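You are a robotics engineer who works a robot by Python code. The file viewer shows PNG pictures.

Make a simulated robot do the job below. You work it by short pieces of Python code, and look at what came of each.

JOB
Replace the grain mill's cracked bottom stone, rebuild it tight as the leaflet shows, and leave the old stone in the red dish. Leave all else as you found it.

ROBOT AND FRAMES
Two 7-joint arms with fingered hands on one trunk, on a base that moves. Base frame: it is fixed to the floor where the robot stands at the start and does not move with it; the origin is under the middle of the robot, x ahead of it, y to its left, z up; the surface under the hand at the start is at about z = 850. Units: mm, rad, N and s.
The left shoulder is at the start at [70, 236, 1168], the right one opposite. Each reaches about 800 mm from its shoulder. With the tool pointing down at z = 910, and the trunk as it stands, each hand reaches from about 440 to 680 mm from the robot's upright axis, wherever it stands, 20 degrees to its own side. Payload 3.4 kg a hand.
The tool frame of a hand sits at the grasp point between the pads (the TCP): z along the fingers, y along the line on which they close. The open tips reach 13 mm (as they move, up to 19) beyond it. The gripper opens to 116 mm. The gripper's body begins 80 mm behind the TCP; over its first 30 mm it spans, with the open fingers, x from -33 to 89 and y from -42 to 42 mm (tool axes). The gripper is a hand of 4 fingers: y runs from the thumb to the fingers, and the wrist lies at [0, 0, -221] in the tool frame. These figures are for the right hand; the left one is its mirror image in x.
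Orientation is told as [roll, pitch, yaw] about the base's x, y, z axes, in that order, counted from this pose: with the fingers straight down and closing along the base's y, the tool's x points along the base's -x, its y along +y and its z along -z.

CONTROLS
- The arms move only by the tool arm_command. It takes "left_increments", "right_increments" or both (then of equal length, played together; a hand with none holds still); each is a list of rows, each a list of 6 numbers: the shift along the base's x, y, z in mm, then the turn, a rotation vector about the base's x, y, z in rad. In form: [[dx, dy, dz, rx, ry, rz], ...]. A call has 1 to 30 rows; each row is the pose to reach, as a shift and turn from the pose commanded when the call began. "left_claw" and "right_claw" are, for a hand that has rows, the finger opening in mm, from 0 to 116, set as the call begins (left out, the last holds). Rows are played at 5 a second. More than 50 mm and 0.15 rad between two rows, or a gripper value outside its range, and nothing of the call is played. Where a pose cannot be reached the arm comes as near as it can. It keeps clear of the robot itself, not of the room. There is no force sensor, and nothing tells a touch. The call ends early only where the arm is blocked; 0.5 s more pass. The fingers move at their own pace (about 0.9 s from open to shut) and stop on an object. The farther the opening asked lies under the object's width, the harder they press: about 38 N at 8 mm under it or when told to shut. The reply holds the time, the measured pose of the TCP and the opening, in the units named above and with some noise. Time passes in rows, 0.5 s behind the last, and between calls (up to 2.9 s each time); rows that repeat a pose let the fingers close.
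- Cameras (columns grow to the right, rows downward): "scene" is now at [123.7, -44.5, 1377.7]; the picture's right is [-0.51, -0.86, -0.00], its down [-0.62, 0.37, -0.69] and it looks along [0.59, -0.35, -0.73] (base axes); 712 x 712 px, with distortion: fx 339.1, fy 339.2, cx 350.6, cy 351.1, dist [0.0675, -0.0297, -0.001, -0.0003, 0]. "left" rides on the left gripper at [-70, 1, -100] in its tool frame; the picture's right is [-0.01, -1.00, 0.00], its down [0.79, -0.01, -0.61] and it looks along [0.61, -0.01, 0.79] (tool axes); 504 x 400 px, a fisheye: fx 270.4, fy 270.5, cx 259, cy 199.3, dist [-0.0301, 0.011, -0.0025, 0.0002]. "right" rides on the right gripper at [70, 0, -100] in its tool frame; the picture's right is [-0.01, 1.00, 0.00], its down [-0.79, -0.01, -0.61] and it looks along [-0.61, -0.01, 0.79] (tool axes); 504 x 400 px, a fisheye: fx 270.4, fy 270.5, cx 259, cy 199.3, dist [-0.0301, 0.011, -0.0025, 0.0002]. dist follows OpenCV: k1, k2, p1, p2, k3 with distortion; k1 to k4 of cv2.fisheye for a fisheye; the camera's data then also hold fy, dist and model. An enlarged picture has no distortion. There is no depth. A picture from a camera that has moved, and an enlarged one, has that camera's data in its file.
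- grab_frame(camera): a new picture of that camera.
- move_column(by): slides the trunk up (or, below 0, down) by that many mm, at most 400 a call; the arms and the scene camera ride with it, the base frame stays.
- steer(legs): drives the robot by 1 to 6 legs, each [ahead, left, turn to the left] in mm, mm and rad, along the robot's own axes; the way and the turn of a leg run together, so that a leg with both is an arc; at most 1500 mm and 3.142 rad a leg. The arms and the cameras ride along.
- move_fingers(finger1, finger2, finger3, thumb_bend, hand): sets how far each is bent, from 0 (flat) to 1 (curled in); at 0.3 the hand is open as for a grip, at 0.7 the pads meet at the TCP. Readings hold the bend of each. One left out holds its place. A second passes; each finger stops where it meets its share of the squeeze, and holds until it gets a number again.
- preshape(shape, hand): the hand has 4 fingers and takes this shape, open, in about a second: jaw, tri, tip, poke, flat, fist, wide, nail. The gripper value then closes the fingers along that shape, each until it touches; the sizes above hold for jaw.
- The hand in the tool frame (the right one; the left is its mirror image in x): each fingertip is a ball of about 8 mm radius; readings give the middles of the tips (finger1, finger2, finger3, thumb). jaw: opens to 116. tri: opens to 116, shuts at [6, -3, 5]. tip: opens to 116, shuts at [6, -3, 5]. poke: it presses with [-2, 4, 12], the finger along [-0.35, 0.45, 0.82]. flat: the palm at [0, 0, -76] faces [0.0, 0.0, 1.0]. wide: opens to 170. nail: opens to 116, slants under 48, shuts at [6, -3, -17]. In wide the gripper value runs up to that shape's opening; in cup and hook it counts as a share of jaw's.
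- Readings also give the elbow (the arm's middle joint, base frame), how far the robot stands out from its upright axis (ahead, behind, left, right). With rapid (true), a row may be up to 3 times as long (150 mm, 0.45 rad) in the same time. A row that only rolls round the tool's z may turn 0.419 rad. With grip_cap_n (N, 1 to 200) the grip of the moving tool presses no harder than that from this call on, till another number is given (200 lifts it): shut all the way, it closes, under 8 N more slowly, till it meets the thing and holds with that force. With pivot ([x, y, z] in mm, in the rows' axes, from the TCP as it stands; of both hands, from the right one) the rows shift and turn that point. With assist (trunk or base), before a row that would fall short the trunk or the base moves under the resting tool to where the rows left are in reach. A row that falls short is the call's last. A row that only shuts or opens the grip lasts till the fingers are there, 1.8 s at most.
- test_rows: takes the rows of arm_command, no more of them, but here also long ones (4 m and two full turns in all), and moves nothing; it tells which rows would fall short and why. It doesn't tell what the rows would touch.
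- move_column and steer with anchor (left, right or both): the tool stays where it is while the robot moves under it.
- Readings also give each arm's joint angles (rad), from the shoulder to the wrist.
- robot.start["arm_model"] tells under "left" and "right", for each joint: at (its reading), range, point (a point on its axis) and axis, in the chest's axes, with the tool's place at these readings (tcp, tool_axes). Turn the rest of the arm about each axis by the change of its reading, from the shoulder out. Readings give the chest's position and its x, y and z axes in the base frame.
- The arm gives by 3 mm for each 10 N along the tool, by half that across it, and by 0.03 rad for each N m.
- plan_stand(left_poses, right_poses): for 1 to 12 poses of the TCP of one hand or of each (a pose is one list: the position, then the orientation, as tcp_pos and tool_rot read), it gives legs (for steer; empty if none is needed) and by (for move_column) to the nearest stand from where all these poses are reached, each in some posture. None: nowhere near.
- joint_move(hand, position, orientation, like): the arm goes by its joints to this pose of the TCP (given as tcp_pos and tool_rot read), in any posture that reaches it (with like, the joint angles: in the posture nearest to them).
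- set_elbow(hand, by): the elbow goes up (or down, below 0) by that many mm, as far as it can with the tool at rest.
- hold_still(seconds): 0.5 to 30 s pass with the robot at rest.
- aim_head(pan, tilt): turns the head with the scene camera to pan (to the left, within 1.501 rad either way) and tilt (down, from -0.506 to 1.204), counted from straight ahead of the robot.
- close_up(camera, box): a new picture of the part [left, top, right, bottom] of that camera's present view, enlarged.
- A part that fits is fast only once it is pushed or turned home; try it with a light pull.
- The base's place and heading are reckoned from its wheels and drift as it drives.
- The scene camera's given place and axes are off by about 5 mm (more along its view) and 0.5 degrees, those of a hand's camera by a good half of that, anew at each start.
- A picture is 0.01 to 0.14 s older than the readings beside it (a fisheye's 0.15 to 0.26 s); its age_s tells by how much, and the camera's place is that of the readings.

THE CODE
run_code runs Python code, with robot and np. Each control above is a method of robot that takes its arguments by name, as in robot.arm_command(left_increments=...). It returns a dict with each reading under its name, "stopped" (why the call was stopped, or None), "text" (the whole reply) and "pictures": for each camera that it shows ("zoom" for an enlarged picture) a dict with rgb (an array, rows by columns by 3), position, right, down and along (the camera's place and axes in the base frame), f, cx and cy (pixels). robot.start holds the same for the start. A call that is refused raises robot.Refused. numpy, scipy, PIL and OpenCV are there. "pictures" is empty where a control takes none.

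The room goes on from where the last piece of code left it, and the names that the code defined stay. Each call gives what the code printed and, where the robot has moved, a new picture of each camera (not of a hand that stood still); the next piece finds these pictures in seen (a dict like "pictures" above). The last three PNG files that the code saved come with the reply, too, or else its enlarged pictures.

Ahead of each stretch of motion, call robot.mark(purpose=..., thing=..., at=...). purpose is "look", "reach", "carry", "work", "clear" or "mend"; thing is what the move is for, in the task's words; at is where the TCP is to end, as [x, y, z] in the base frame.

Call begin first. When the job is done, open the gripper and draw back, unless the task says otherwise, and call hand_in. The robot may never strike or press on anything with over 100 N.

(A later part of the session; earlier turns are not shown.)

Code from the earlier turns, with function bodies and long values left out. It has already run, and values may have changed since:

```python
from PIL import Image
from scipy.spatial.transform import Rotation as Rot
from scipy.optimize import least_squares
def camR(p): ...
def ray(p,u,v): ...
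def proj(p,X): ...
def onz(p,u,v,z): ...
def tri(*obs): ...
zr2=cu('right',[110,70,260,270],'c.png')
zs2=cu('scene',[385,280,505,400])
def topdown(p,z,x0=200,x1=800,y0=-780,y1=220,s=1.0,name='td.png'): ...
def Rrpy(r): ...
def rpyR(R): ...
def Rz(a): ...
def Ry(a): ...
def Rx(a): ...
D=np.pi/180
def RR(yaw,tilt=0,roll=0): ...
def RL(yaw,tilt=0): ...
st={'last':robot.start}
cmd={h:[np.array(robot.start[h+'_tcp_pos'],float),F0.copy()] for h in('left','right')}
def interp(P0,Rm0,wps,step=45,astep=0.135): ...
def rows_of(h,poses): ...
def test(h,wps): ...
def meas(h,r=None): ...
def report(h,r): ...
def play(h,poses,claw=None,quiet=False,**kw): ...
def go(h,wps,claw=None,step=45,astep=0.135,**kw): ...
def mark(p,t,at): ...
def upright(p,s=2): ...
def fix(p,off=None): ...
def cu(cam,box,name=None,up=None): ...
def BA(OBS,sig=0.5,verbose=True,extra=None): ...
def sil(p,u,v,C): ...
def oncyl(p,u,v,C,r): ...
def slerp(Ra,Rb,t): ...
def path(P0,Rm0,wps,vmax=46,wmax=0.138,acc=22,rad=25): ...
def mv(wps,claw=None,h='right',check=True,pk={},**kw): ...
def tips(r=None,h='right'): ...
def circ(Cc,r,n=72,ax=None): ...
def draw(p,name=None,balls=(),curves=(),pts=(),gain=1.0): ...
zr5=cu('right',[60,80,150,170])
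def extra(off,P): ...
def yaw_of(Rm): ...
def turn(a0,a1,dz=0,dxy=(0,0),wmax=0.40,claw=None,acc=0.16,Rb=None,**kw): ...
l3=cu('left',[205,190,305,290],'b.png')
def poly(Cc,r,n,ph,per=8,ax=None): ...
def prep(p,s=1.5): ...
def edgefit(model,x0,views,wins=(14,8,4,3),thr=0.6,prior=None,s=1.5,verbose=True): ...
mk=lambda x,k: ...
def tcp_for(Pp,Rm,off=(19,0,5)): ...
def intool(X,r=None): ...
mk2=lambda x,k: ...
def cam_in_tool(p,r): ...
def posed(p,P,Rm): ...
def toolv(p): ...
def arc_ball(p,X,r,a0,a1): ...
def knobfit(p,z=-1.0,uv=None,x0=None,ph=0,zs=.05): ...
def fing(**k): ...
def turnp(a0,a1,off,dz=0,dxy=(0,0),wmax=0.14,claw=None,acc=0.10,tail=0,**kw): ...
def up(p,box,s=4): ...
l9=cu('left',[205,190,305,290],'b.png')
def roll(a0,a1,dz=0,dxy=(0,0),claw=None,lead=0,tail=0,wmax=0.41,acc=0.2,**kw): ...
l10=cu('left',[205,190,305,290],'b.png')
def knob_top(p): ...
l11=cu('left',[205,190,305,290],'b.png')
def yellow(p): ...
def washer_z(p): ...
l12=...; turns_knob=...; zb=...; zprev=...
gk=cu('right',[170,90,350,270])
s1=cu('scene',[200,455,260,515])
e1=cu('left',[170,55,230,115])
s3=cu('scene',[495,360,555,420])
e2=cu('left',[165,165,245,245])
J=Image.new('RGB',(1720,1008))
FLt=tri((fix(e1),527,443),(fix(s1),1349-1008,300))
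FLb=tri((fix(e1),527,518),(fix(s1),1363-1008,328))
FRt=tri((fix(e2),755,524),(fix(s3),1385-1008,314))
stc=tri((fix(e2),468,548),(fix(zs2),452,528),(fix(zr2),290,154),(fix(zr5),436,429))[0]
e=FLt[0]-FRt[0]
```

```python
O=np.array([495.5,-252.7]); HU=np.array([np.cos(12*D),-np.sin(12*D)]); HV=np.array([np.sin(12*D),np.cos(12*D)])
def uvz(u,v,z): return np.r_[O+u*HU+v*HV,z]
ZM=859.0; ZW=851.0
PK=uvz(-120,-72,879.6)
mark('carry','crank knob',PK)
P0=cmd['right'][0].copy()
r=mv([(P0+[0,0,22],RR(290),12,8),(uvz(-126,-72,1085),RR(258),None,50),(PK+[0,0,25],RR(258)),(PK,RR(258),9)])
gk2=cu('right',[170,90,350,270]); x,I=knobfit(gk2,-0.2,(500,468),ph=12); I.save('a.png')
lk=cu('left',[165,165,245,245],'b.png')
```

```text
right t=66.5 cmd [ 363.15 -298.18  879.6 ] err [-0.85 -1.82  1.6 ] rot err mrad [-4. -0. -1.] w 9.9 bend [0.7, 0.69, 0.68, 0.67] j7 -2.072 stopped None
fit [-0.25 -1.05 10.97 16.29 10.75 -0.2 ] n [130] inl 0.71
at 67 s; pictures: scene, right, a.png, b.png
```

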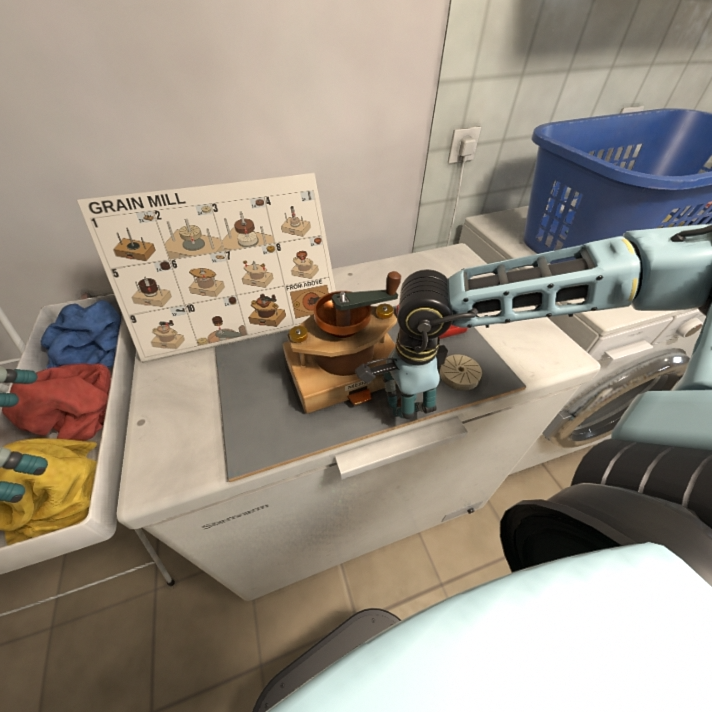

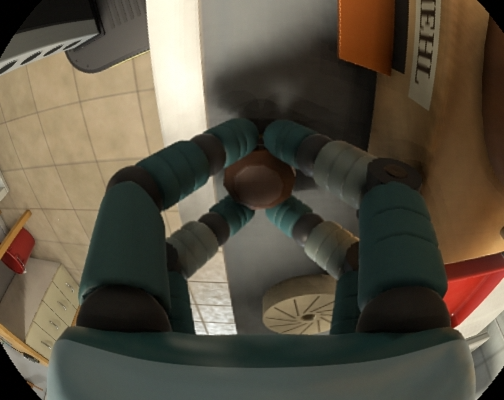

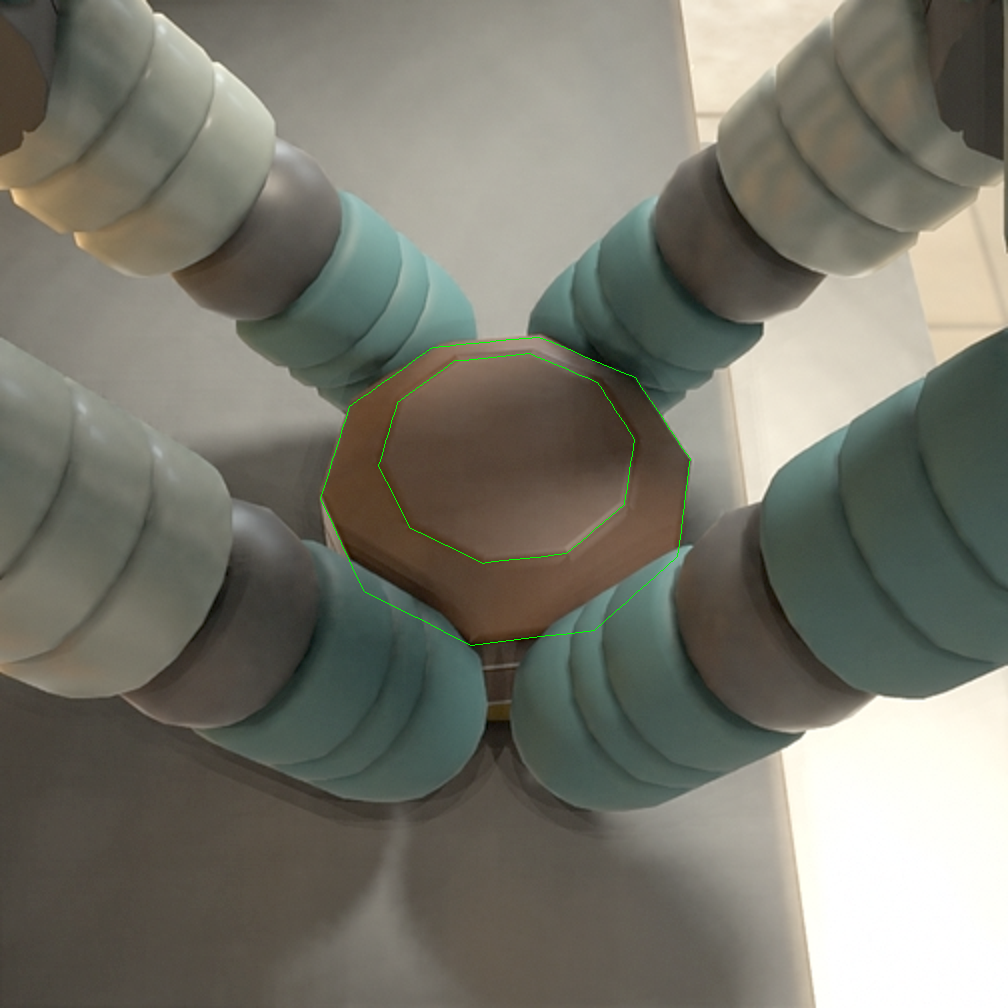

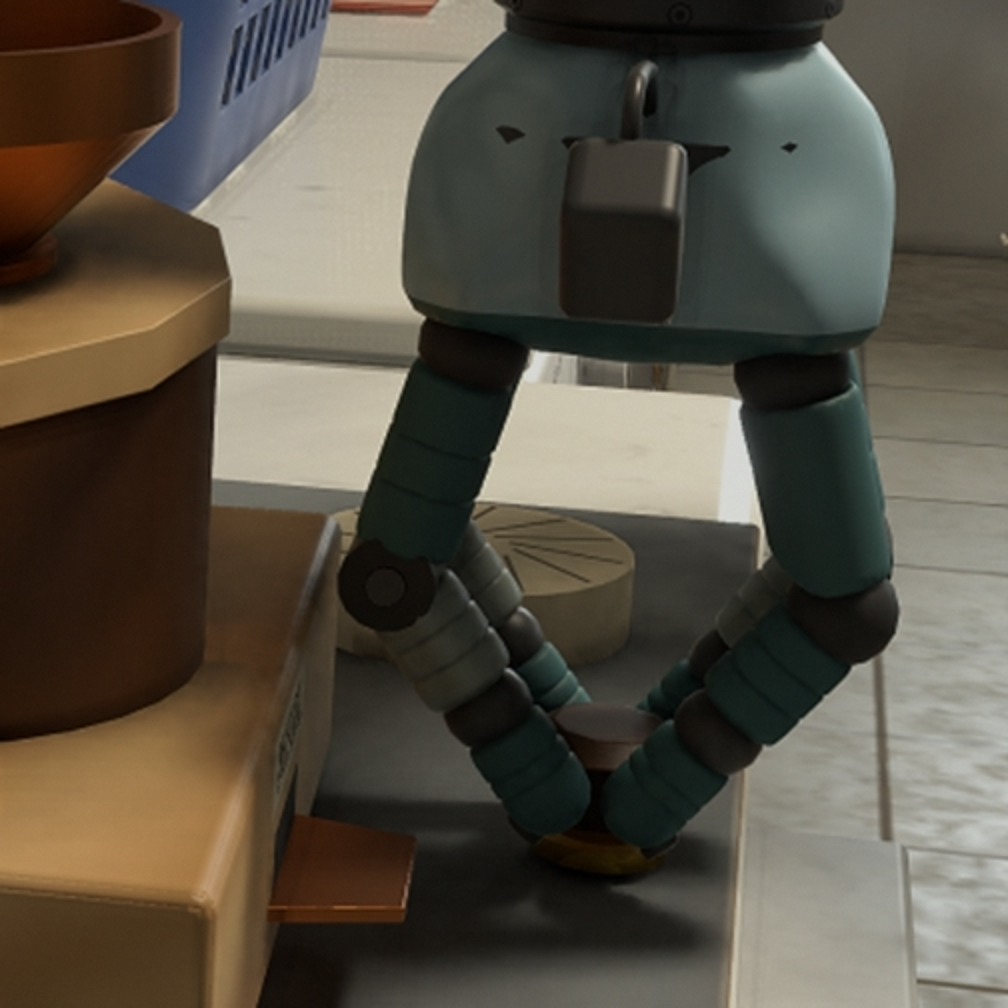

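```python
lc=cu('left',[222,222,282,282],'a.png'); sc=cu('scene',[325,262,405,342],'b.png')
```

```text
at 67 s; pictures: a.png, b.png
```

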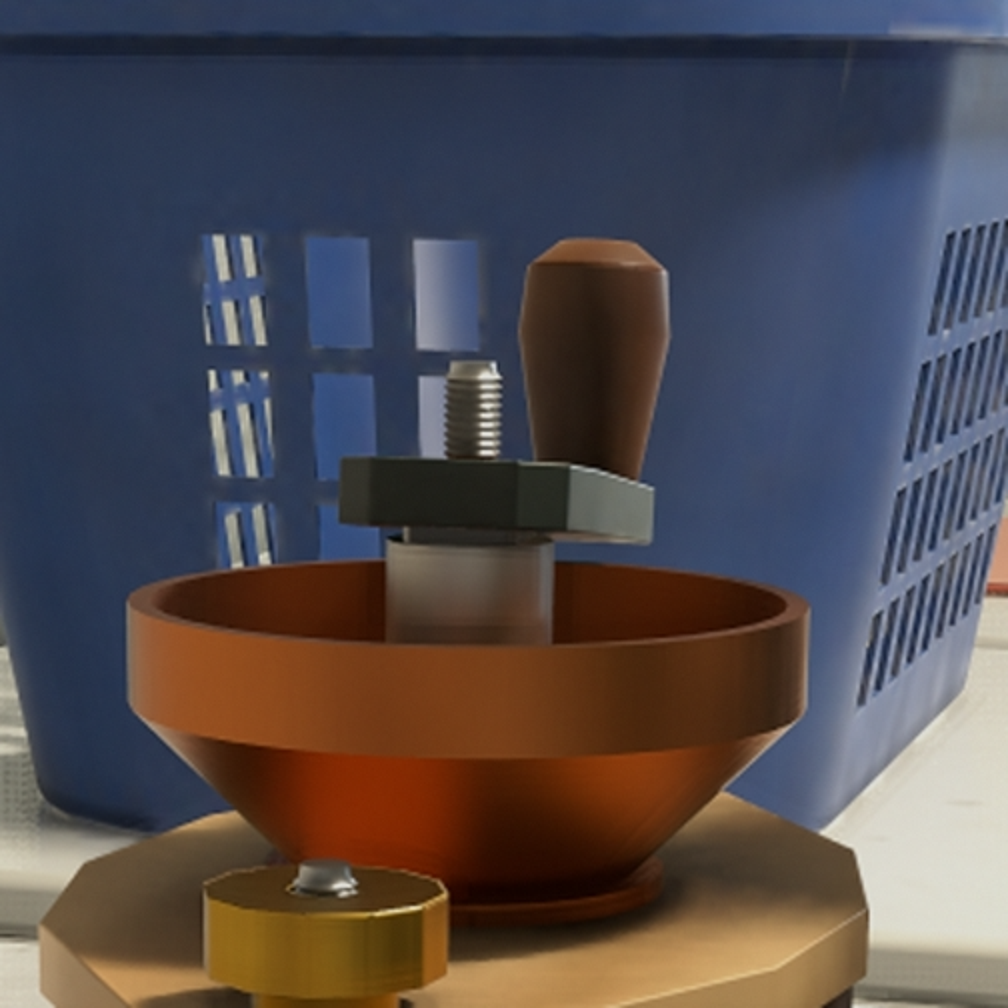

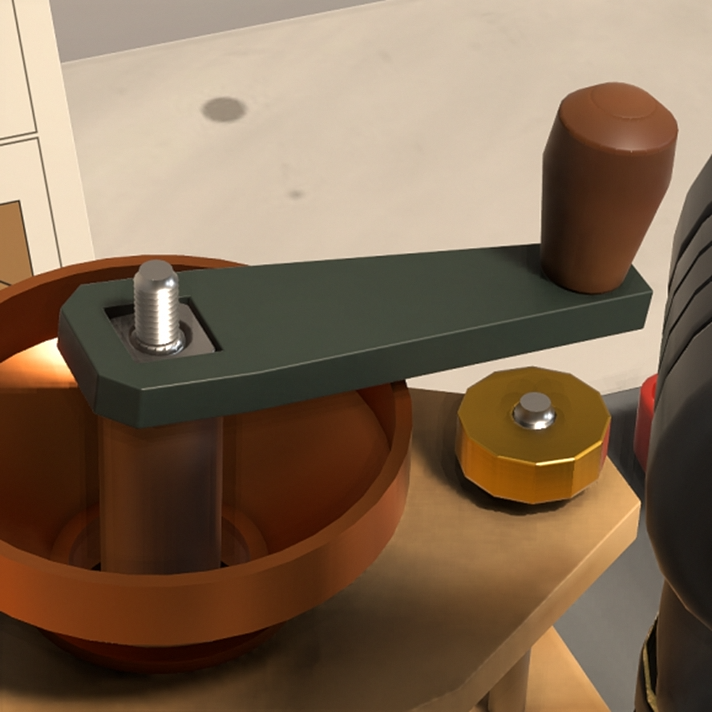

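```python
f=fix
SP=tri((f(lc),473,364),(f(sc),156,270)); print('spindle top',SP)
print('handle',tri((f(lc),598,242),(f(sc),620,101)))
for n,a,b in [('hub FL',(566,477),(141,391)),('hub F2',(517,463),(98,378)),('hub B2',(367,460),(61,308)),('hub BL',(341,459),(80,286)),('end F',(655,488),(652,293)),('end Fb',(653,544),(643,328)),('hub FLb',(566,533),(138,427))]:
    print(n,tri((f(lc),*a),(f(sc),*b)))
print('studR',onz(f(sc),535,403,1000.6),'studL',sil(lc,325,864,[511,-176.5]))
print('hopper',sil(lc,128,603,O),sil(lc,810,610,O),'sleeve',sil(lc,386,545,O),sil(lc,554,547,O),'thread',sil(lc,444,400,O),sil(lc,502,400,O))
for uv in [(107,305),(190,298),(222,350),(134,359)]: print(onz(f(sc),*uv,1039.8))
```

```text
spindle top (array([ 495.52, -252.88, 1053.48]), [0.39, 0.39])
handle (array([ 481.44, -341.42, 1065.51]), [0.24, 0.24])
hub FL (array([ 482.34, -242.04, 1039.94]), [0.2, 0.2])
hub F2 (array([ 488.26, -236.61, 1041.76]), [0.83, 0.83])
hub B2 (array([ 508.66, -240.59, 1041.56]), [0.61, 0.61])
hub BL (array([ 512.82, -246.84, 1041.08]), [0.47, 0.47])
end F (array([ 471.47, -346.17, 1027.21]), [0.21, 0.21])
end Fb (array([ 471.74, -345.49, 1018.63]), [0.12, 0.12])
hub FLb (array([ 482.06, -241.07, 1032.57]), [0.32, 0.32])
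studR [ 481.44 -328.98 1000.6 ] studL (2.6, 1000.6)
hopper (-47.3, 1021.6) (46.5, 1021.8) sleeve (-11.9, 1029.4) (11.2, 1029.4) thread (-4.1, 1049.0) (3.7, 1049.1)
[ 506.26 -248.86 1039.8 ]
[ 500.34 -262.7  1039.8 ]
[ 484.65 -259.99 1039.8 ]
[ 490.47 -245.37 1039.8 ]
at 67 s; pictures: none, as the robot has not moved
```

```python
AXS=np.array([495.5,-252.9]); dk=np.array([np.cos(-99.05*D),np.sin(-99.05*D)])
ERR=np.array([-0.8,1.0,0.0])
Rc=RR(261,-7); Gc=np.r_[AXS+43*dk,1030.3]
Pc=tcp_for(Gc,Rc,(0,0,4.5))-ERR
mark('clear','crank knob',cmd['right'][0]+[0,0,60])
P0=cmd['right'][0].copy()
r=play('right',[(P0-[0,0,.6],RR(258))],claw=38)
gk3=cu('right',[170,90,350,270]); x,I=knobfit(gk3,-0.2,(500,468),ph=12); KNOB_REST=(cmd['right'][0].copy(),258,x)
mark('reach','crank',Pc)
r=mv([(P0+[0,0,25],RR(258),20),(np.r_[P0[:2],1085],RR(259),None,45),(Pc+[0,0,58],Rc),(Pc+[0,0,24],Rc,14)])
gc=cu('right',[130,20,390,280]); draw(toolv(gc),'a.png',gain=1.5)
lc2=cu('left',[205,190,305,290],'b.png')
```

```text
right t=67.9 cmd [ 363.15 -298.18  879.  ] err [-5.15  1.68 -1.8 ] rot err mrad [ -1. -10.   4.] w 37.9 bend [0.56, 0.57, 0.57, 0.57] j7 -2.065 stopped None
fit [ 1.08 -0.28 11.36 16.31 17.74 -0.2 ] n [103] inl 0.62
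right t=70.8 cmd [ 489.45 -296.91 1058.77] err [-2.85  2.71  0.53] rot err mrad [-1.  2. -1.] w 38.4 bend [0.57, 0.57, 0.57, 0.57] j7 -2.478 stopped None
at 71 s; pictures: scene, right, a.png, b.png
```

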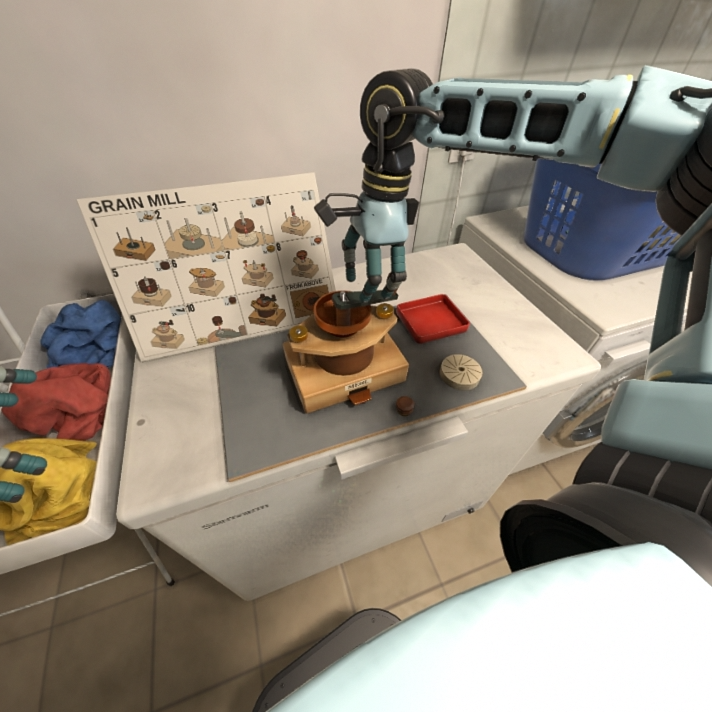

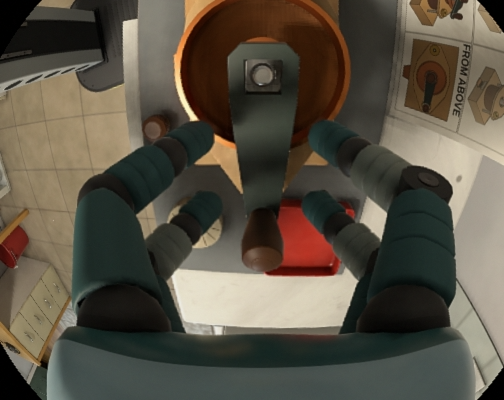

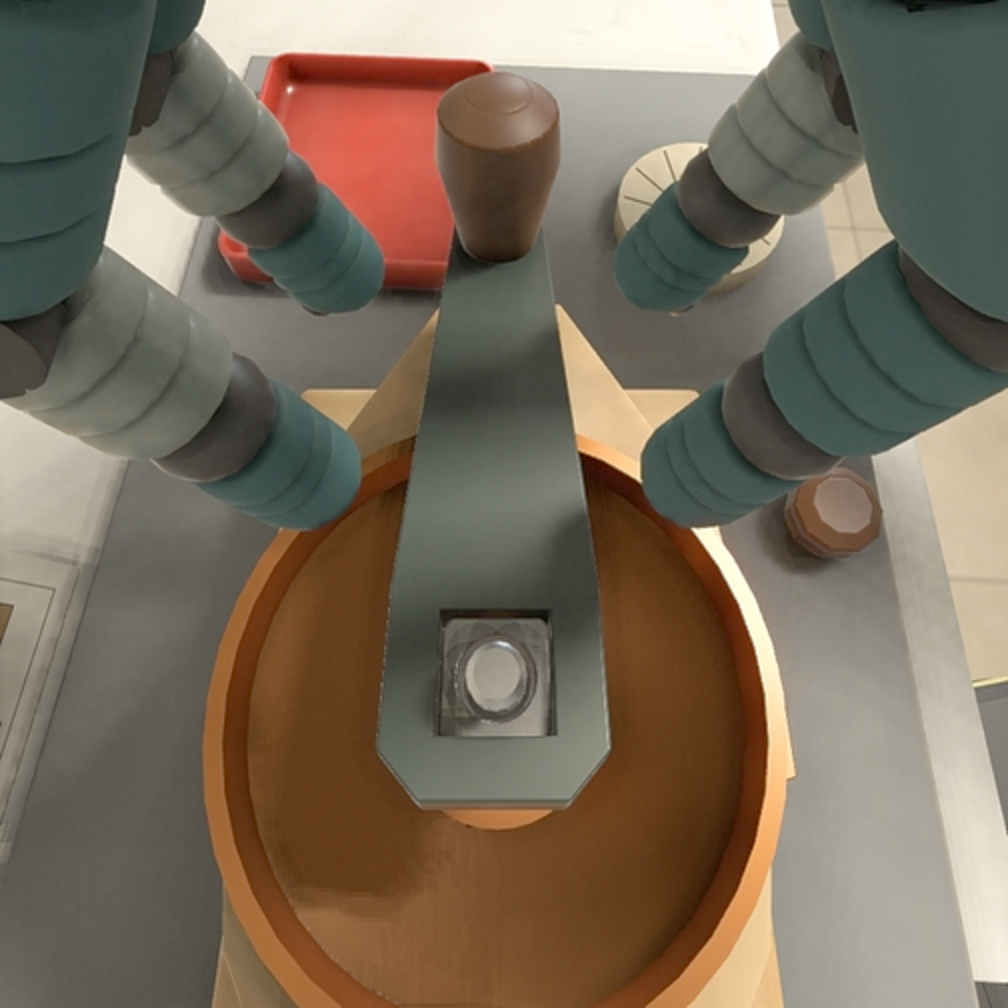

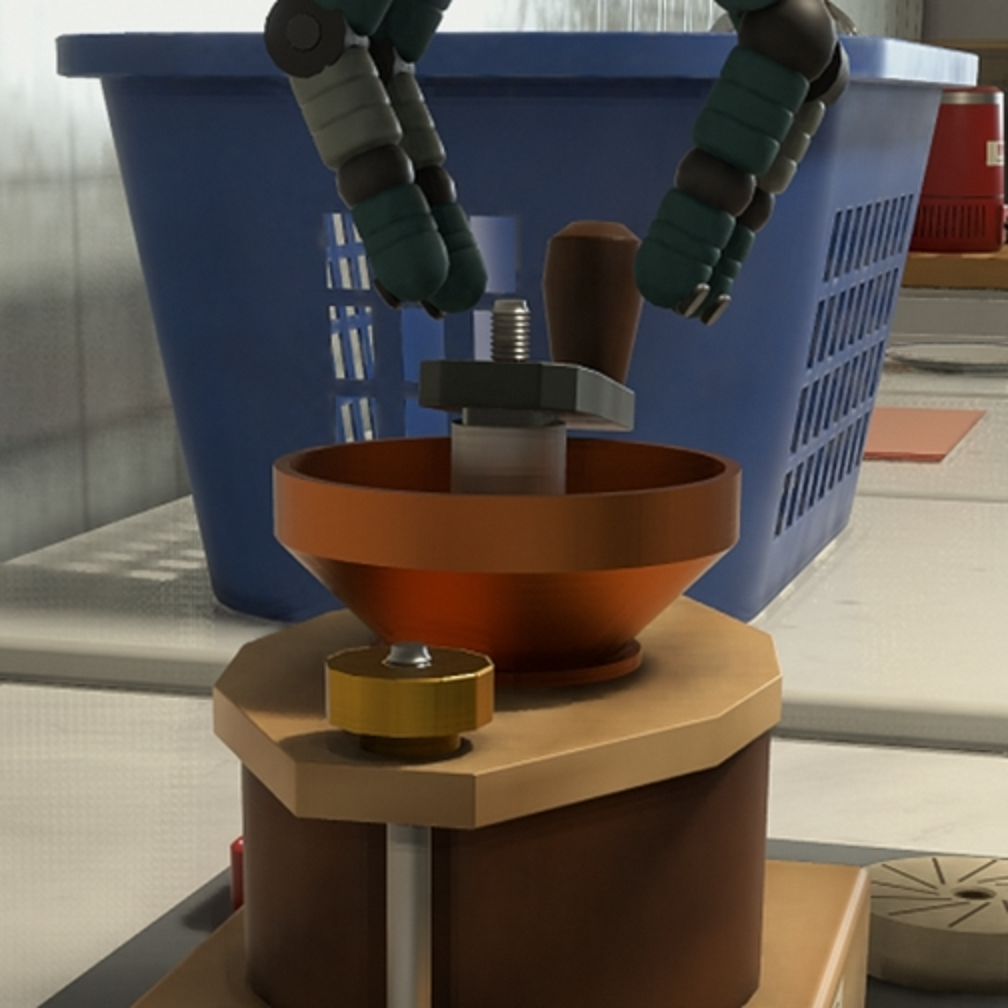

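```python
print('handle',sil(lc2,592,224,[481.4,-341.4]),'spindle',sil(lc2,511,302,AXS))
for n,uv,xy in [('hub FL',(576,373),[482.3,-242]),('hub FLb',(576,412),[482.3,-242]),('end F',(634,392),[471.5,-346]),('end Fb',(634,429),[471.5,-346])]: print(n,sil(lc2,*uv,xy))
tv=fix(toolv(gc))
P_,R_=meas('right')
print(intool([495.5,-252.9,1053.5]), onz(tv,494,675,intool([495.5,-252.9,1053.5])[2]))
```

```text
handle (-1.5, 1064.2) spindle (-0.5, 1053.6)
hub FL (-0.2, 1041.1)
hub FLb (-0.0, 1033.6)
end F (-0.7, 1026.0)
end Fb (-0.5, 1017.4)
[41.18  2.3  10.85] [44.19  0.75 10.85]
at 71 s; pictures: none, as the robot has not moved
```

```python
Rc=RR(261,-8)
Pc=tcp_for(Gc,Rc,(0,0,4.5))-ERR+[0.5,0,0]
r=mv([(Pc,Rc,11)])
r=play('right',[(Pc,Rc)],claw=10,grip_cap_n=25); print(r['right_fingertips'])
gc2=cu('right',[130,0,390,260]); draw(toolv(gc2),'a.png',gain=1.5)
lc3=cu('left',[205,190,305,290],'b.png')
```

```text
right t=71.8 cmd [ 489.94 -296.98 1034.76] err [-0.54  0.98 -0.26] rot err mrad [-4. -2. -2.] w 38.4 bend [0.57, 0.57, 0.57, 0.57] j7 -2.484 stopped None
right t=73.5 cmd [ 489.94 -296.98 1034.76] err [-0.74  0.38  0.74] rot err mrad [-4. -2. -1.] w 26.1 bend [0.62, 0.64, 0.65, 0.61] j7 -2.484 stopped None
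[[19.5, 18.9, 3.9], [-19.5, 17.1, 4.8], [-19.1, -16.4, 3.3], [17.6, -19.8, 4.1]]
at 75 s; pictures: scene, right, a.png, b.png
```

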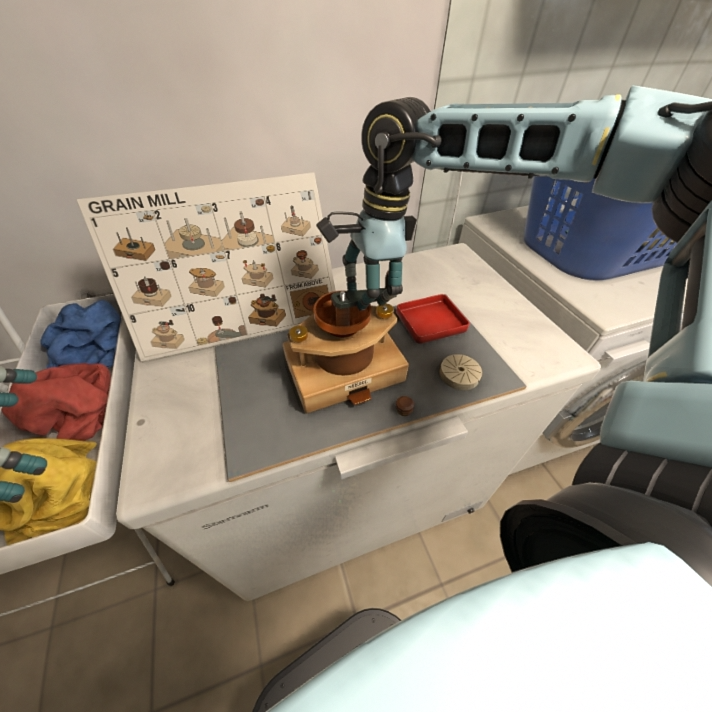

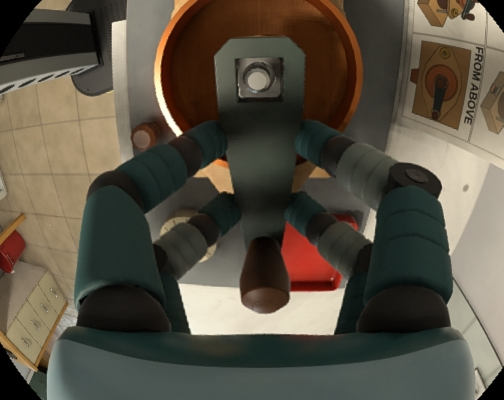

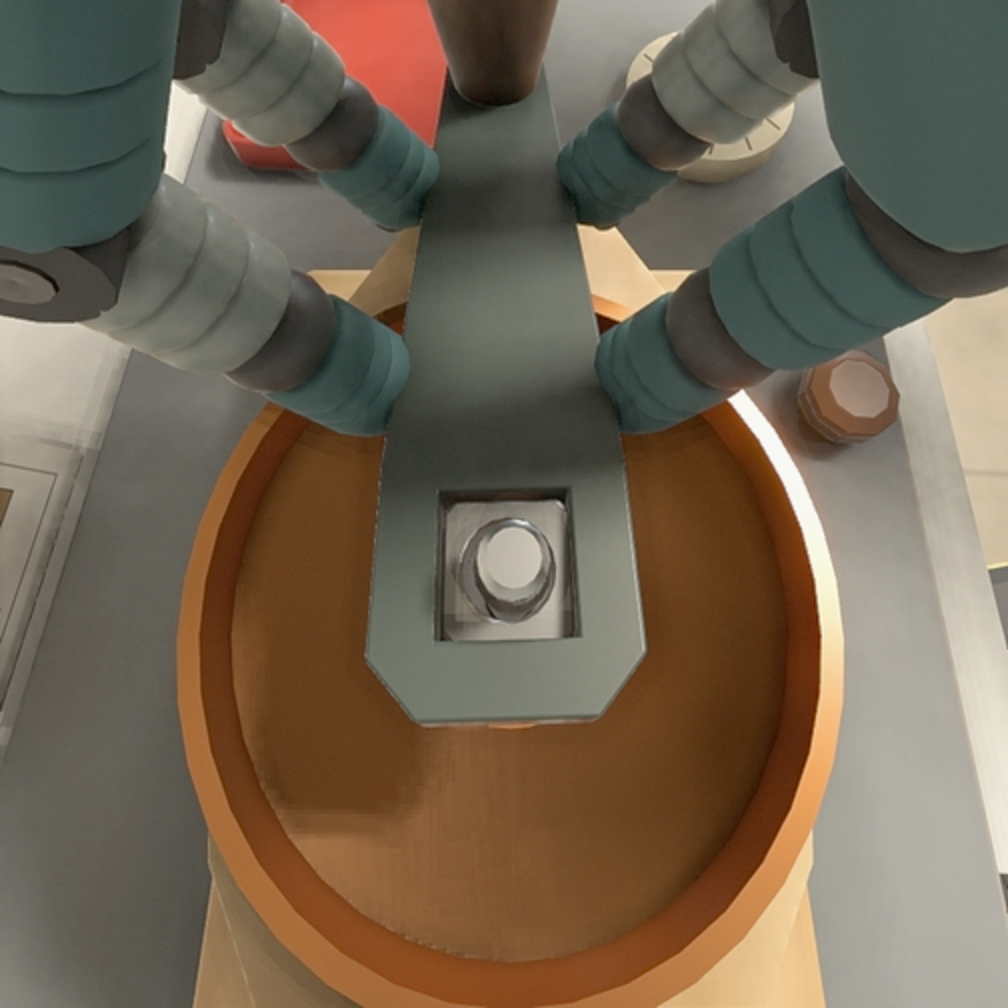

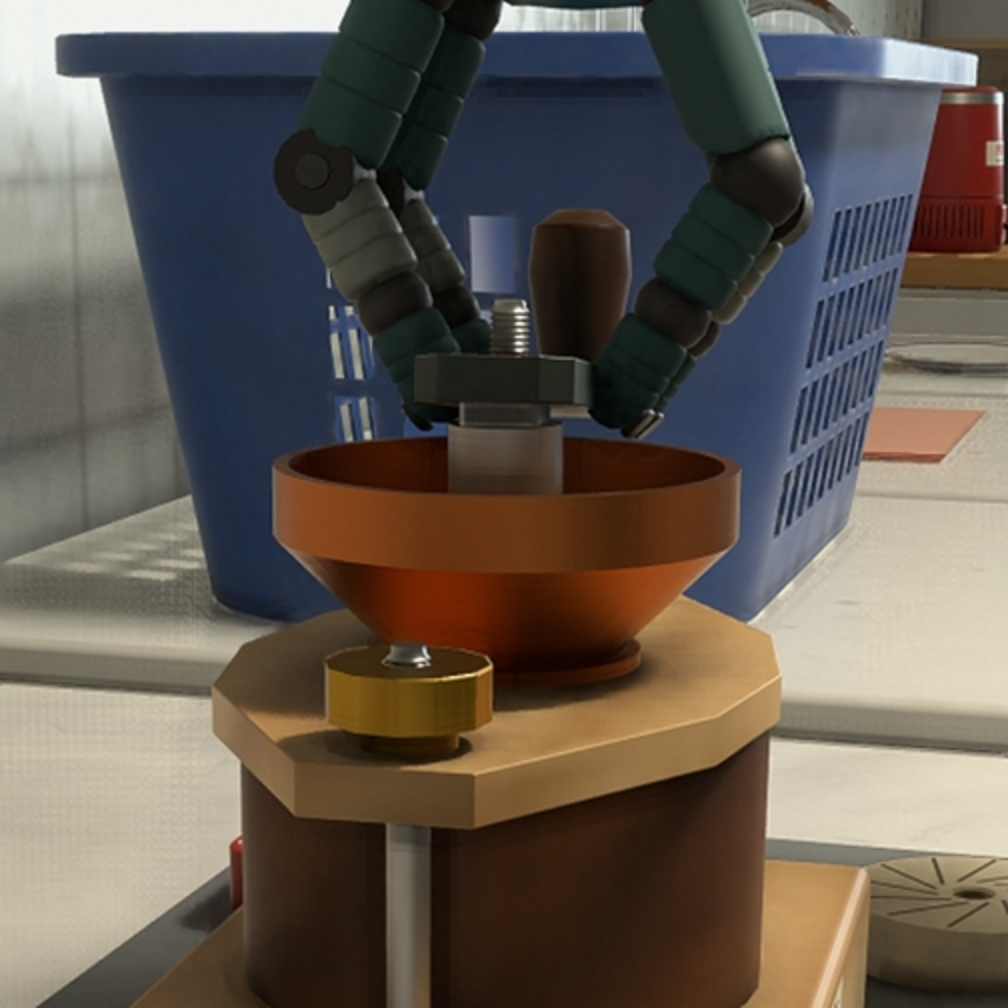

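```python
for nm,p,a,b,h in [('tight',l3,(578,381),(632,360),(592,195)),('loose',lc2,(576,373),(634,392),(592,224))]:
    print(nm,sil(p,*a,[482.3,-242]),sil(p,*b,[471.5,-346]),sil(p,*h,[481.4,-341.4]))
print('now',sil(lc3,572,361,[482.3,-242]),sil(lc3,579,212,[481.4,-341.4]))
lc4=cu('left',[222,222,282,282],'a.png'); sc2=cu('scene',[325,262,405,342],'b.png')
```

```text
tight (1.3, 1038.9) (-0.2, 1032.6) (-0.4, 1069.8)
loose (-0.2, 1041.1) (-0.7, 1026.0) (-1.5, 1064.2)
now (-0.7, 1043.5) (-4.2, 1066.9)
at 78 s; pictures: a.png, b.png
```

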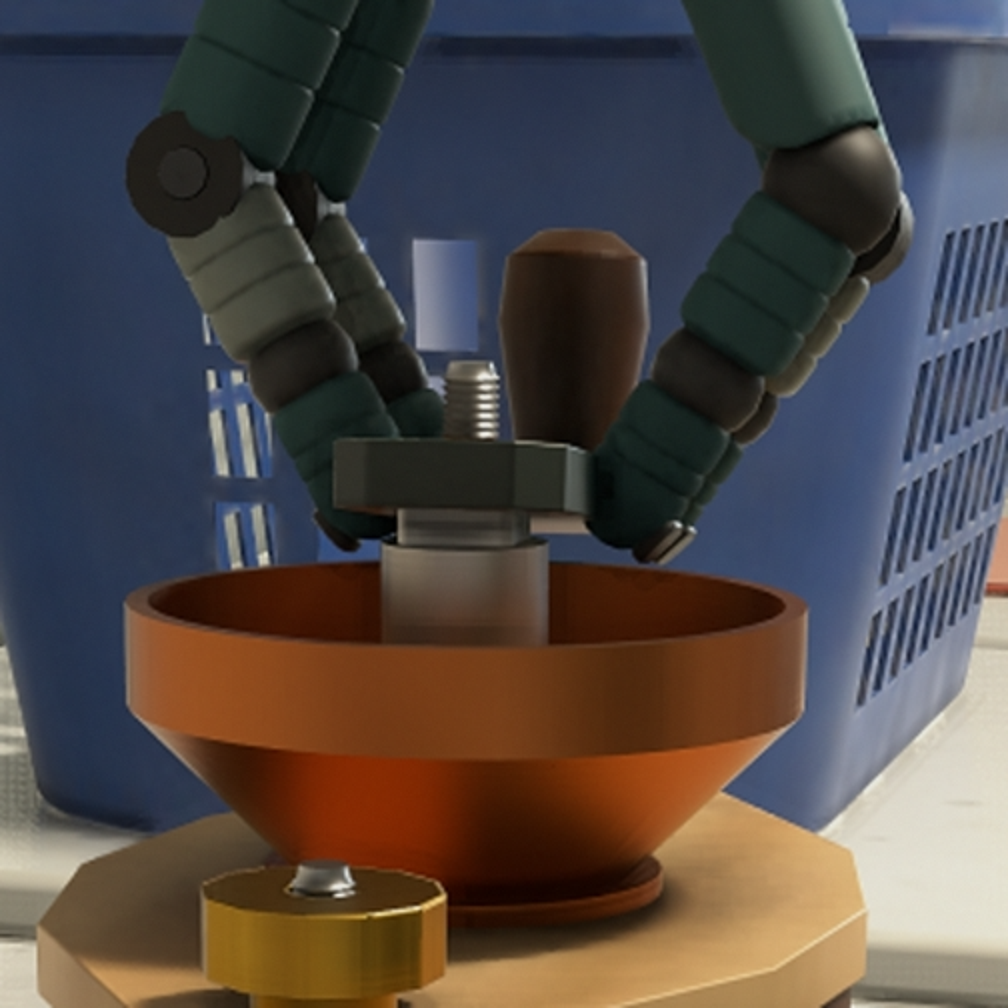

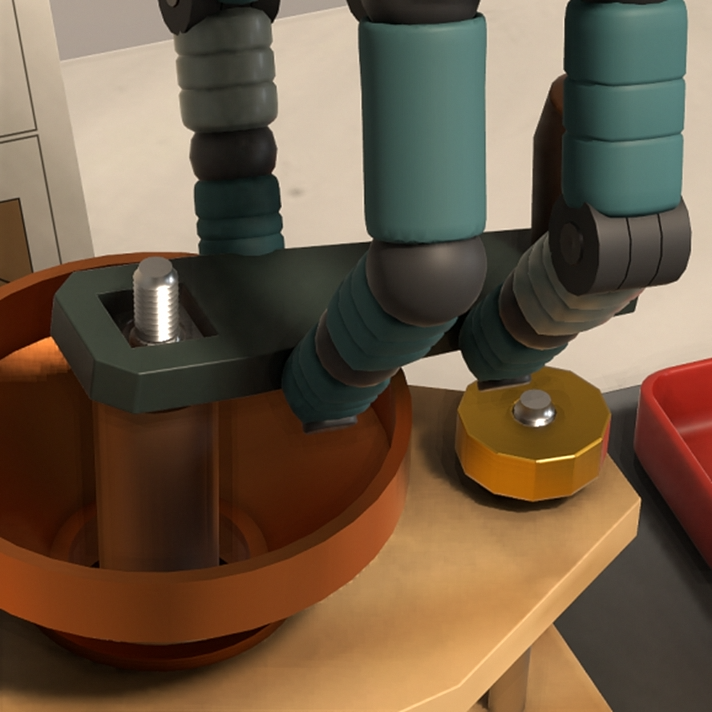

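```python
P0,R0_=cmd['right'][0].copy(),cmd['right'][1].copy()
hub_t=np.array([43.5,0,2.7]); H=P0+R0_@hub_t+[-0.5,0,0]
R1=RR(261,0); P1=H-R1@hub_t
CRANK_ON=(P1.copy(),261)
PC=uvz(-115,-354,867.0); RC=RR(258,-1.5)
print(P1,PC)
mark('carry','crank',PC)
r=mv([(P1+[0,0,3],R1,9,3),(P1+[0,0,30],R1,12,8),(uvz(-100,-300,1060),RR(258),None,70),(PC+[0,0,40],RC,None,20),(PC+[0,0,10],RC,14)])
gc3=cu('right',[130,0,390,260]); draw(toolv(gc3),'a.png',gain=1.3)
sc3=cu('scene',[500,340,600,440],'b.png')
```

```text
[ 489.43 -297.03 1040.84] [ 309.41 -575.05  867.  ]
Traceback (most recent call last):
  File "code46", line 9, in <module>
    r=mv([(P1+[0,0,3],R1,9,3),(P1+[0,0,30],R1,12,8),(uvz(-100,-300,1060),RR(258),None,70),(PC+[0,0,40],RC,None,20),(PC+[0,0,10],RC,14)])
  File "code11", line 34, in mv
    if 'every row is in reach' not in t: raise RuntimeError(t)
                                         ^^^^^^^^^^^^^^^^^^^^^
RuntimeError: right hand would fall short: row 16, 17, 18, 19 (row 16: joint 1, 7 at its end (1 is at the shoulder); short by 22.0 mm and 0.0 rad; another posture of the arm reaches the last pose; with assist the robot looks for a place from which the rows are in reach)
right fingertips at the last pose, as now bent (base frame): [[330.0, -559.0, 873.0], [321.0, -596.0, 872.0], [288.0, -589.0, 873.0], [292.0, -552.0, 873.0]]
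at 78 s; pictures: scene
```

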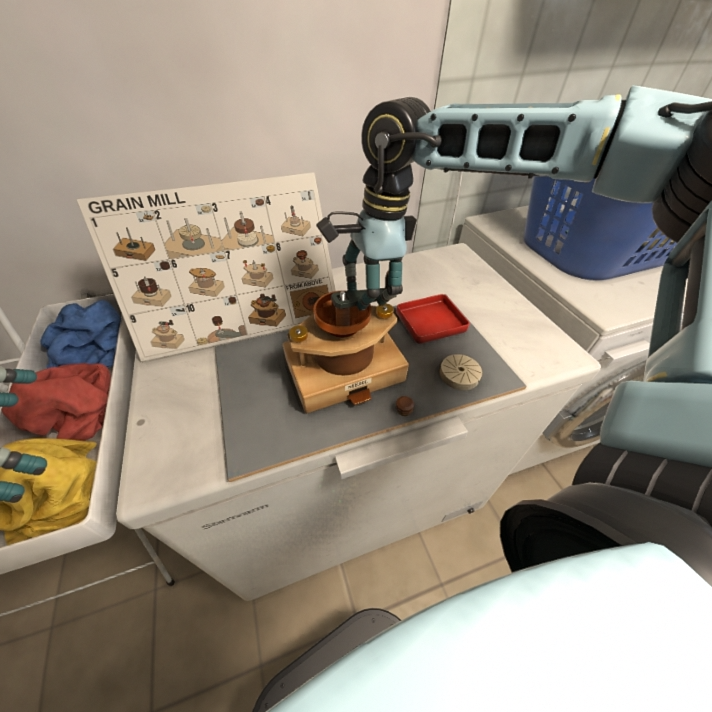

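```python
def chk(wps,h='right',**pk):
    ps=path(cmd[h][0],cmd[h][1],wps,**pk)
    sub=ps if len(ps)<=30 else [ps[int(round(i))] for i in np.linspace(0,len(ps)-1,30)]
    t=robot.test_rows(**{h+'_increments':rows_of(h,sub)})['text']
    return t.split('\n')[0][:230]
up1=(P1+[0,0,30],R1)
for u,v,yaw in [(-115,-354,240),(-90,-354,230),(-90,-354,200),(-90,-354,168),(10,-405,168),(-20,-400,168),(-100,272,258),(-100,272,78),(-100,200,258),(-100,200,78),(-90,280,168),(50,180,258),(-80,175,258),(-40,310,168)]:
    T_=uvz(u,v,867)
    print(u,v,yaw,T_,chk([up1,(np.r_[(T_[:2]*.75+P1[:2]*.25),1060],RR(261+(yaw-261)*.75)),(T_+[0,0,40],RR(yaw)),(T_,RR(yaw))]))
```

```text
-115 -354 240 [ 309.41 -575.05  867.  ] every row is in reach
-90 -354 230 [ 333.87 -580.25  867.  ] every row is in reach
-90 -354 200 [ 333.87 -580.25  867.  ] every row is in reach
-90 -354 168 [ 333.87 -580.25  867.  ] every row is in reach
10 -405 168 [ 421.08 -650.93  867.  ] every row is in reach
-20 -400 168 [ 392.77 -639.8   867.  ] every row is in reach
-100 272 258 [454.24  34.15 867.  ] right hand would fall short: row 7, 8, 9, 10, 11, 12, 13 (row 7: joint 1, 2 at its end (1 is at the shoulder); short by 46.0 mm and 0.0 rad; another posture of the arm reaches the last pose; with assist the robot looks for a place
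-100 272 78 [454.24  34.15 867.  ] right hand would fall short: row 16, 17, 18, 19, 20, 21, 22, 23, 24, 25, 26, 27 (row 16: joint 1, 2 at its end (1 is at the shoulder); short by 16.0 mm and 0.14 rad; another posture of the arm reaches the last pose; with assist th
-100 200 258 [439.27 -36.28 867.  ] right hand would fall short: row 7, 8, 9, 10, 11, 12 (row 7: joint 1, 2 at its end (1 is at the shoulder); short by 12.0 mm and 0.0 rad; another posture of the arm reaches the last pose; with assist the robot looks for a place fro
-100 200 78 [439.27 -36.28 867.  ] right hand would fall short: row 20, 21, 22, 23, 24, 25, 26, 27 (row 20: joint 1, 2 at its end (1 is at the shoulder); short by 7.0 mm and 0.035 rad; another posture of the arm reaches the last pose; with assist the robot looks fo
-90 280 168 [465.68  39.89 867.  ] right hand would fall short: row 9, 10, 11, 12, 13, 14, 15, 16 (row 9: joint 1, 2 at its end (1 is at the shoulder); short by 29.0 mm and 0.14 rad; another posture of the arm reaches the last pose; with assist the robot looks for 
50 180 258 [581.83 -87.03 867.  ] right hand would fall short: row 5, 6, 7, 8, 9, 10, 11 (row 5: joint 1, 2 at its end (1 is at the shoulder); short by 16.0 mm and 0.0 rad; another posture of the arm reaches the last pose; with assist the robot looks for a place f
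-80 175 258 [453.63 -64.89 867.  ] right hand would fall short: row 7, 8, 9, 10, 11 (row 7: joint 1, 2 at its end (1 is at the shoulder); short by 12.0 mm and 0.0 rad; another posture of the arm reaches the last pose; with assist the robot looks for a place from wh
-40 310 168 [520.83  58.84 867.  ] right hand would fall short: row 8, 9, 10, 11, 12, 13, 14, 15, 16, 17 (row 8: joint 1, 2 at its end (1 is at the shoulder); short by 18.0 mm and 0.087 rad; another posture of the arm reaches the last pose; with assist the robot lo
at 83 s; pictures: scene
```

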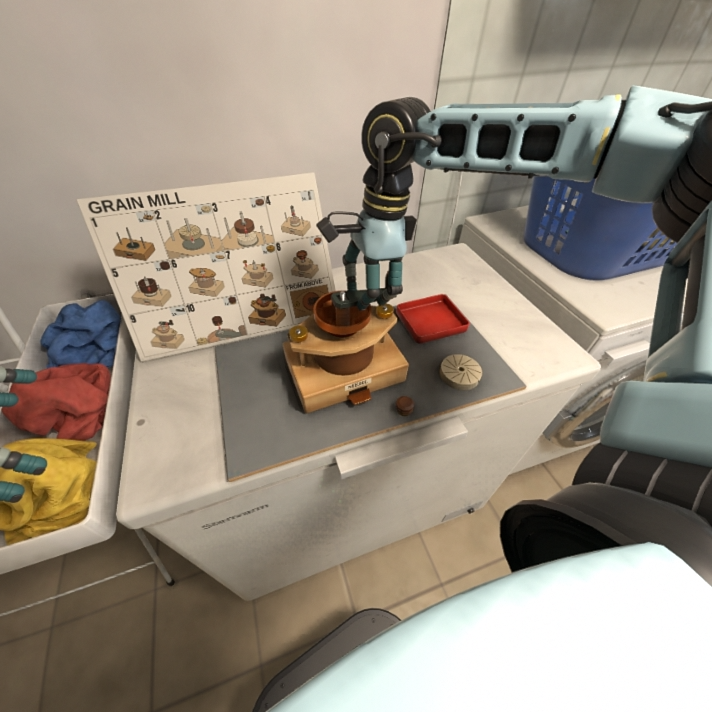

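```python
AM=robot.start['arm_model']['right']; qa=np.array(AM['at']); RG=np.array(AM['range']); JP=np.array(AM['point']); JA=np.array(AM['axis']); JA/=np.linalg.norm(JA,axis=1)[:,None]
CH=np.array([3.0,0.0,1168.5])
def FK(q,ch=None):
    Rm=np.eye(3); t=np.zeros(3); pts=[]
    for i in range(7):
        pts.append(Rm@JP[i]+t)
        Ri=Rot.from_rotvec(JA[i]*(q[i]-qa[i])).as_matrix(); t=Rm@(JP[i]-Ri@JP[i])+t; Rm=Rm@Ri
    c=CH if ch is None else ch
    return Rm@np.array(AM['tcp'])+t+c, Rm@np.array(AM['tool_axes']).T, np.array(pts)+c
q=np.array(st['last']['right_joint angles']); P_,R_,pts=FK(q); print(q,P_,st['last']['right_tcp_pos'],rpyR(R_),st['last']['right_tool_rot'],pts[3],st['last']['right_elbow'])
def IK(P,Rm,q0,ez=None,ch=None,lim=True):
    def res(q):
        p,R,pts=FK(q,ch); r=np.r_[p-P,300*Rot.from_matrix(R@Rm.T).as_rotvec(),0.02*(q-q0)]
        return np.r_[r,0.3*(pts[3][2]-ez)] if ez is not None else r
    lo,hi=(RG[:,0],RG[:,1]) if lim else (RG[:,0]-3,RG[:,1]+3)
    s=least_squares(res,np.clip(q0,lo+1e-3,hi-1e-3),bounds=(lo,hi)); return s.x,float(np.linalg.norm(s.fun[:6])),FK(s.x,ch)[2][3]
qA=q.copy(); qB=np.array([q[0]+np.pi,np.pi-q[1],q[2]-np.pi,*q[3:]])
for nm,P,yaw in [('mill',[495,-253,1060],120),('nutL',[511,-176,997],120),('nutL up',[511,-176,1040],120),('nutR',[481,-329,997],120),('left mat',[454,-65,1070],120),('left mat lo',[454,-65,900],120),('left back',[582,-87,900],120),('right',[400,-640,870],120),('knob',[363,-298,880],120)]:
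    for b,q0 in (('A',qA),('B',qB)):
        o=[]
        for ez in (1080,1160,1240,1320):
            q0=q0.copy(); q0[6]=0
            s,e,el=IK(np.array(P,float),RR(yaw),q0,ez); o.append('%s e%.0f z%.0f'%(np.round(s[[0,1,2,4,5,6]],1).tolist(),e,el[2]))
        print(nm,b,' | '.join(o))
```

```text
[-0.79  2.16  0.82  1.67 -1.07  1.39 -2.48] [ 487.37 -294.21 1039.58] [489.2, -296.6, 1035.5] [ 0.01  0.13 -1.73] [0.003, 0.136, -1.728] [ 204.11 -449.51 1276.08] [202.5, -450.2, 1273.1]
mill A [-1.2, 2.2, 1.4, -1.3, 1.7, 0.2] e5 z1241 | [-1.2, 2.2, 1.4, -1.3, 1.7, 0.2] e3 z1242 | [-1.2, 2.2, 1.4, -1.3, 1.7, 0.2] e0 z1243 | [-0.7, 2.4, 0.7, -1.0, 1.4, 0.1] e0 z1320
mill B [1.4, 0.8, -1.0, -1.7, 2.0, 0.2] e7 z1146 | [1.5, 0.8, -1.1, -1.6, 2.0, 0.2] e0 z1160 | [2.0, 0.9, -1.8, -1.3, 1.7, 0.2] e0 z1240 | [2.4, 0.7, -2.4, -1.0, 1.4, 0.1] e0 z1320
nutL A [-1.2, 2.5, 1.2, -1.2, 1.4, 0.3] e4 z1253 | [-1.2, 2.5, 1.2, -1.2, 1.4, 0.3] e2 z1253 | [-1.2, 2.5, 1.2, -1.2, 1.4, 0.3] e0 z1254 | [-1.0, 2.6, 0.9, -1.0, 1.3, 0.2] e4 z1294
nutL B [1.2, 0.6, -0.9, -1.9, 2.0, 0.3] e2 z1096 | [1.5, 0.7, -1.3, -1.6, 1.8, 0.4] e0 z1160 | [1.9, 0.7, -1.9, -1.3, 1.5, 0.3] e0 z1240 | [2.3, 0.5, -2.4, -0.9, 1.2, 0.2] e0 z1320
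nutL up A [-1.2, 2.5, 1.3, -1.2, 1.5, 0.3] e4 z1256 | [-1.2, 2.5, 1.3, -1.2, 1.6, 0.3] e2 z1256 | [-1.2, 2.5, 1.3, -1.2, 1.6, 0.3] e0 z1257 | [-0.9, 2.6, 0.9, -1.0, 1.4, 0.2] e2 z1305
nutL up B [1.3, 0.6, -1.0, -1.8, 2.0, 0.3] e6 z1131 | [1.5, 0.6, -1.2, -1.7, 1.9, 0.3] e0 z1160 | [1.9, 0.7, -1.7, -1.3, 1.6, 0.3] e0 z1240 | [2.3, 0.5, -2.3, -0.9, 1.3, 0.2] e0 z1320
nutR A [-1.2, 2.0, 1.2, -1.4, 1.5, 0.0] e5 z1218 | [-1.2, 2.0, 1.2, -1.4, 1.5, 0.0] e2 z1219 | [-1.0, 2.1, 1.0, -1.3, 1.5, 0.0] e0 z1240 | [-0.6, 2.4, 0.4, -0.9, 1.2, -0.1] e0 z1320
nutR B [1.0, 1.0, -0.7, -1.9, 2.0, 0.0] e2 z1095 | [1.4, 1.1, -1.3, -1.6, 1.8, 0.1] e0 z1160 | [2.1, 1.1, -2.2, -1.3, 1.5, 0.0] e0 z1240 | [2.4, 0.9, -2.6, -1.1, 1.3, -0.1] e2 z1292
left mat A [-1.2, 2.6, 1.4, -1.2, 1.6, 0.6] e24 z1266 | [-1.2, 2.6, 1.4, -1.2, 1.6, 0.6] e24 z1266 | [-1.2, 2.6, 1.4, -1.2, 1.6, 0.6] e24 z1266 | [-1.1, 2.6, 1.4, -1.2, 1.5, 0.6] e25 z1274
left mat B [1.5, 0.4, -1.1, -1.6, 2.0, 0.7] e8 z1154 | [1.5, 0.4, -1.1, -1.6, 2.0, 0.7] e0 z1164 | [1.8, 0.5, -1.5, -1.3, 1.7, 0.7] e0 z1240 | [2.2, 0.4, -2.0, -1.0, 1.4, 0.5] e0 z1320
left mat lo A [-1.2, 2.6, 1.0, -1.3, 1.1, 0.7] e47 z1254 | [-1.2, 2.6, 1.0, -1.3, 1.1, 0.7] e47 z1254 | [-1.2, 2.6, 1.0, -1.3, 1.1, 0.7] e47 z1254 | [-1.2, 2.6, 1.0, -1.3, 1.1, 0.7] e47 z1254
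left mat lo B [1.2, 0.5, -1.3, -1.9, 1.7, 0.6] e0 z1080 | [1.5, 0.5, -1.7, -1.6, 1.4, 0.7] e0 z1160 | [1.9, 0.4, -2.1, -1.3, 1.1, 0.7] e0 z1240 | [2.2, 0.1, -2.5, -0.7, 0.8, 0.4] e0 z1320
left back A [-1.2, 2.6, 0.9, -1.2, 1.0, 0.4] e93 z1253 | [-1.2, 2.6, 0.9, -1.2, 1.0, 0.4] e93 z1253 | [-1.2, 2.6, 0.9, -1.2, 1.0, 0.4] e93 z1253 | [-1.2, 2.6, 0.9, -1.2, 1.0, 0.4] e93 z1253
left back B [1.2, 0.2, -1.0, -2.2, 1.8, 0.1] e0 z1080 | [1.5, 0.2, -1.7, -1.5, 1.4, 0.2] e0 z1160 | [1.9, 0.0, -2.5, -0.7, 1.1, 0.0] e0 z1240 | [2.0, 0.0, -2.6, -0.6, 1.0, 0.0] e8 z1253
right A [-1.2, 1.7, 0.8, -1.3, 1.3, -0.9] e6 z1175 | [-1.2, 1.8, 0.7, -1.3, 1.3, -0.9] e1 z1179 | [-0.9, 2.1, -0.2, -0.5, 1.0, -1.2] e0 z1240 | [-0.9, 2.4, -0.5, -0.0, 0.9, -1.4] e7 z1261
right B [0.4, 1.2, -0.1, -2.0, 1.7, -1.0] e0 z1080 | [1.5, 1.4, -1.8, -1.4, 1.3, -0.9] e0 z1160 | [2.1, 1.3, -2.6, -1.2, 1.2, -0.9] e2 z1187 | [2.1, 1.3, -2.6, -1.2, 1.2, -1.0] e5 z1188
knob A [-1.2, 1.7, 0.9, -1.7, 1.3, 0.3] e6 z1180 | [-1.2, 1.8, 0.9, -1.7, 1.3, 0.3] e1 z1183 | [-0.7, 2.0, 0.4, -1.5, 1.1, 0.3] e0 z1240 | [-0.5, 2.3, 0.1, -1.3, 0.7, 0.3] e0 z1320
knob B [0.3, 1.2, -0.4, -1.9, 1.7, 0.2] e0 z1080 | [1.5, 1.4, -1.7, -1.7, 1.4, 0.3] e0 z1160 | [2.3, 1.3, -2.6, -1.6, 1.2, 0.3] e3 z1213 | [2.3, 1.2, -2.6, -1.6, 1.2, 0.4] e10 z1222
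at 83 s; pictures: none, as the robot has not moved
```

```python
PC=uvz(-105,-352,867.0); RC=RR(239,-1.5)
mark('carry','crank',PC)
r=mv([(P1+[0,0,3],R1,9,3),(P1+[0,0,30],R1,12,8),(uvz(-90,-300,1060),RR(243),None,70),(PC+[0,0,45],RC,None,20),(PC+[0,0,9],RC,14)])
gc3=cu('right',[130,0,390,260]); draw(toolv(gc3),'a.png',gain=1.3)
sc3=cu('scene',[480,330,600,450],'b.png')
print(r['right_joint angles'])
```

```text
right t=87.2 cmd [ 319.61 -575.18  876.  ] err [-1.41 -0.62 -0.7 ] rot err mrad [-0.  0.  1.] w 26.0 bend [0.63, 0.65, 0.65, 0.61] j7 -2.801 stopped None
[-0.712, 1.129, 0.81, 1.691, -1.869, 1.642, -2.801]
at 87 s; pictures: scene, right, a.png, b.png
```

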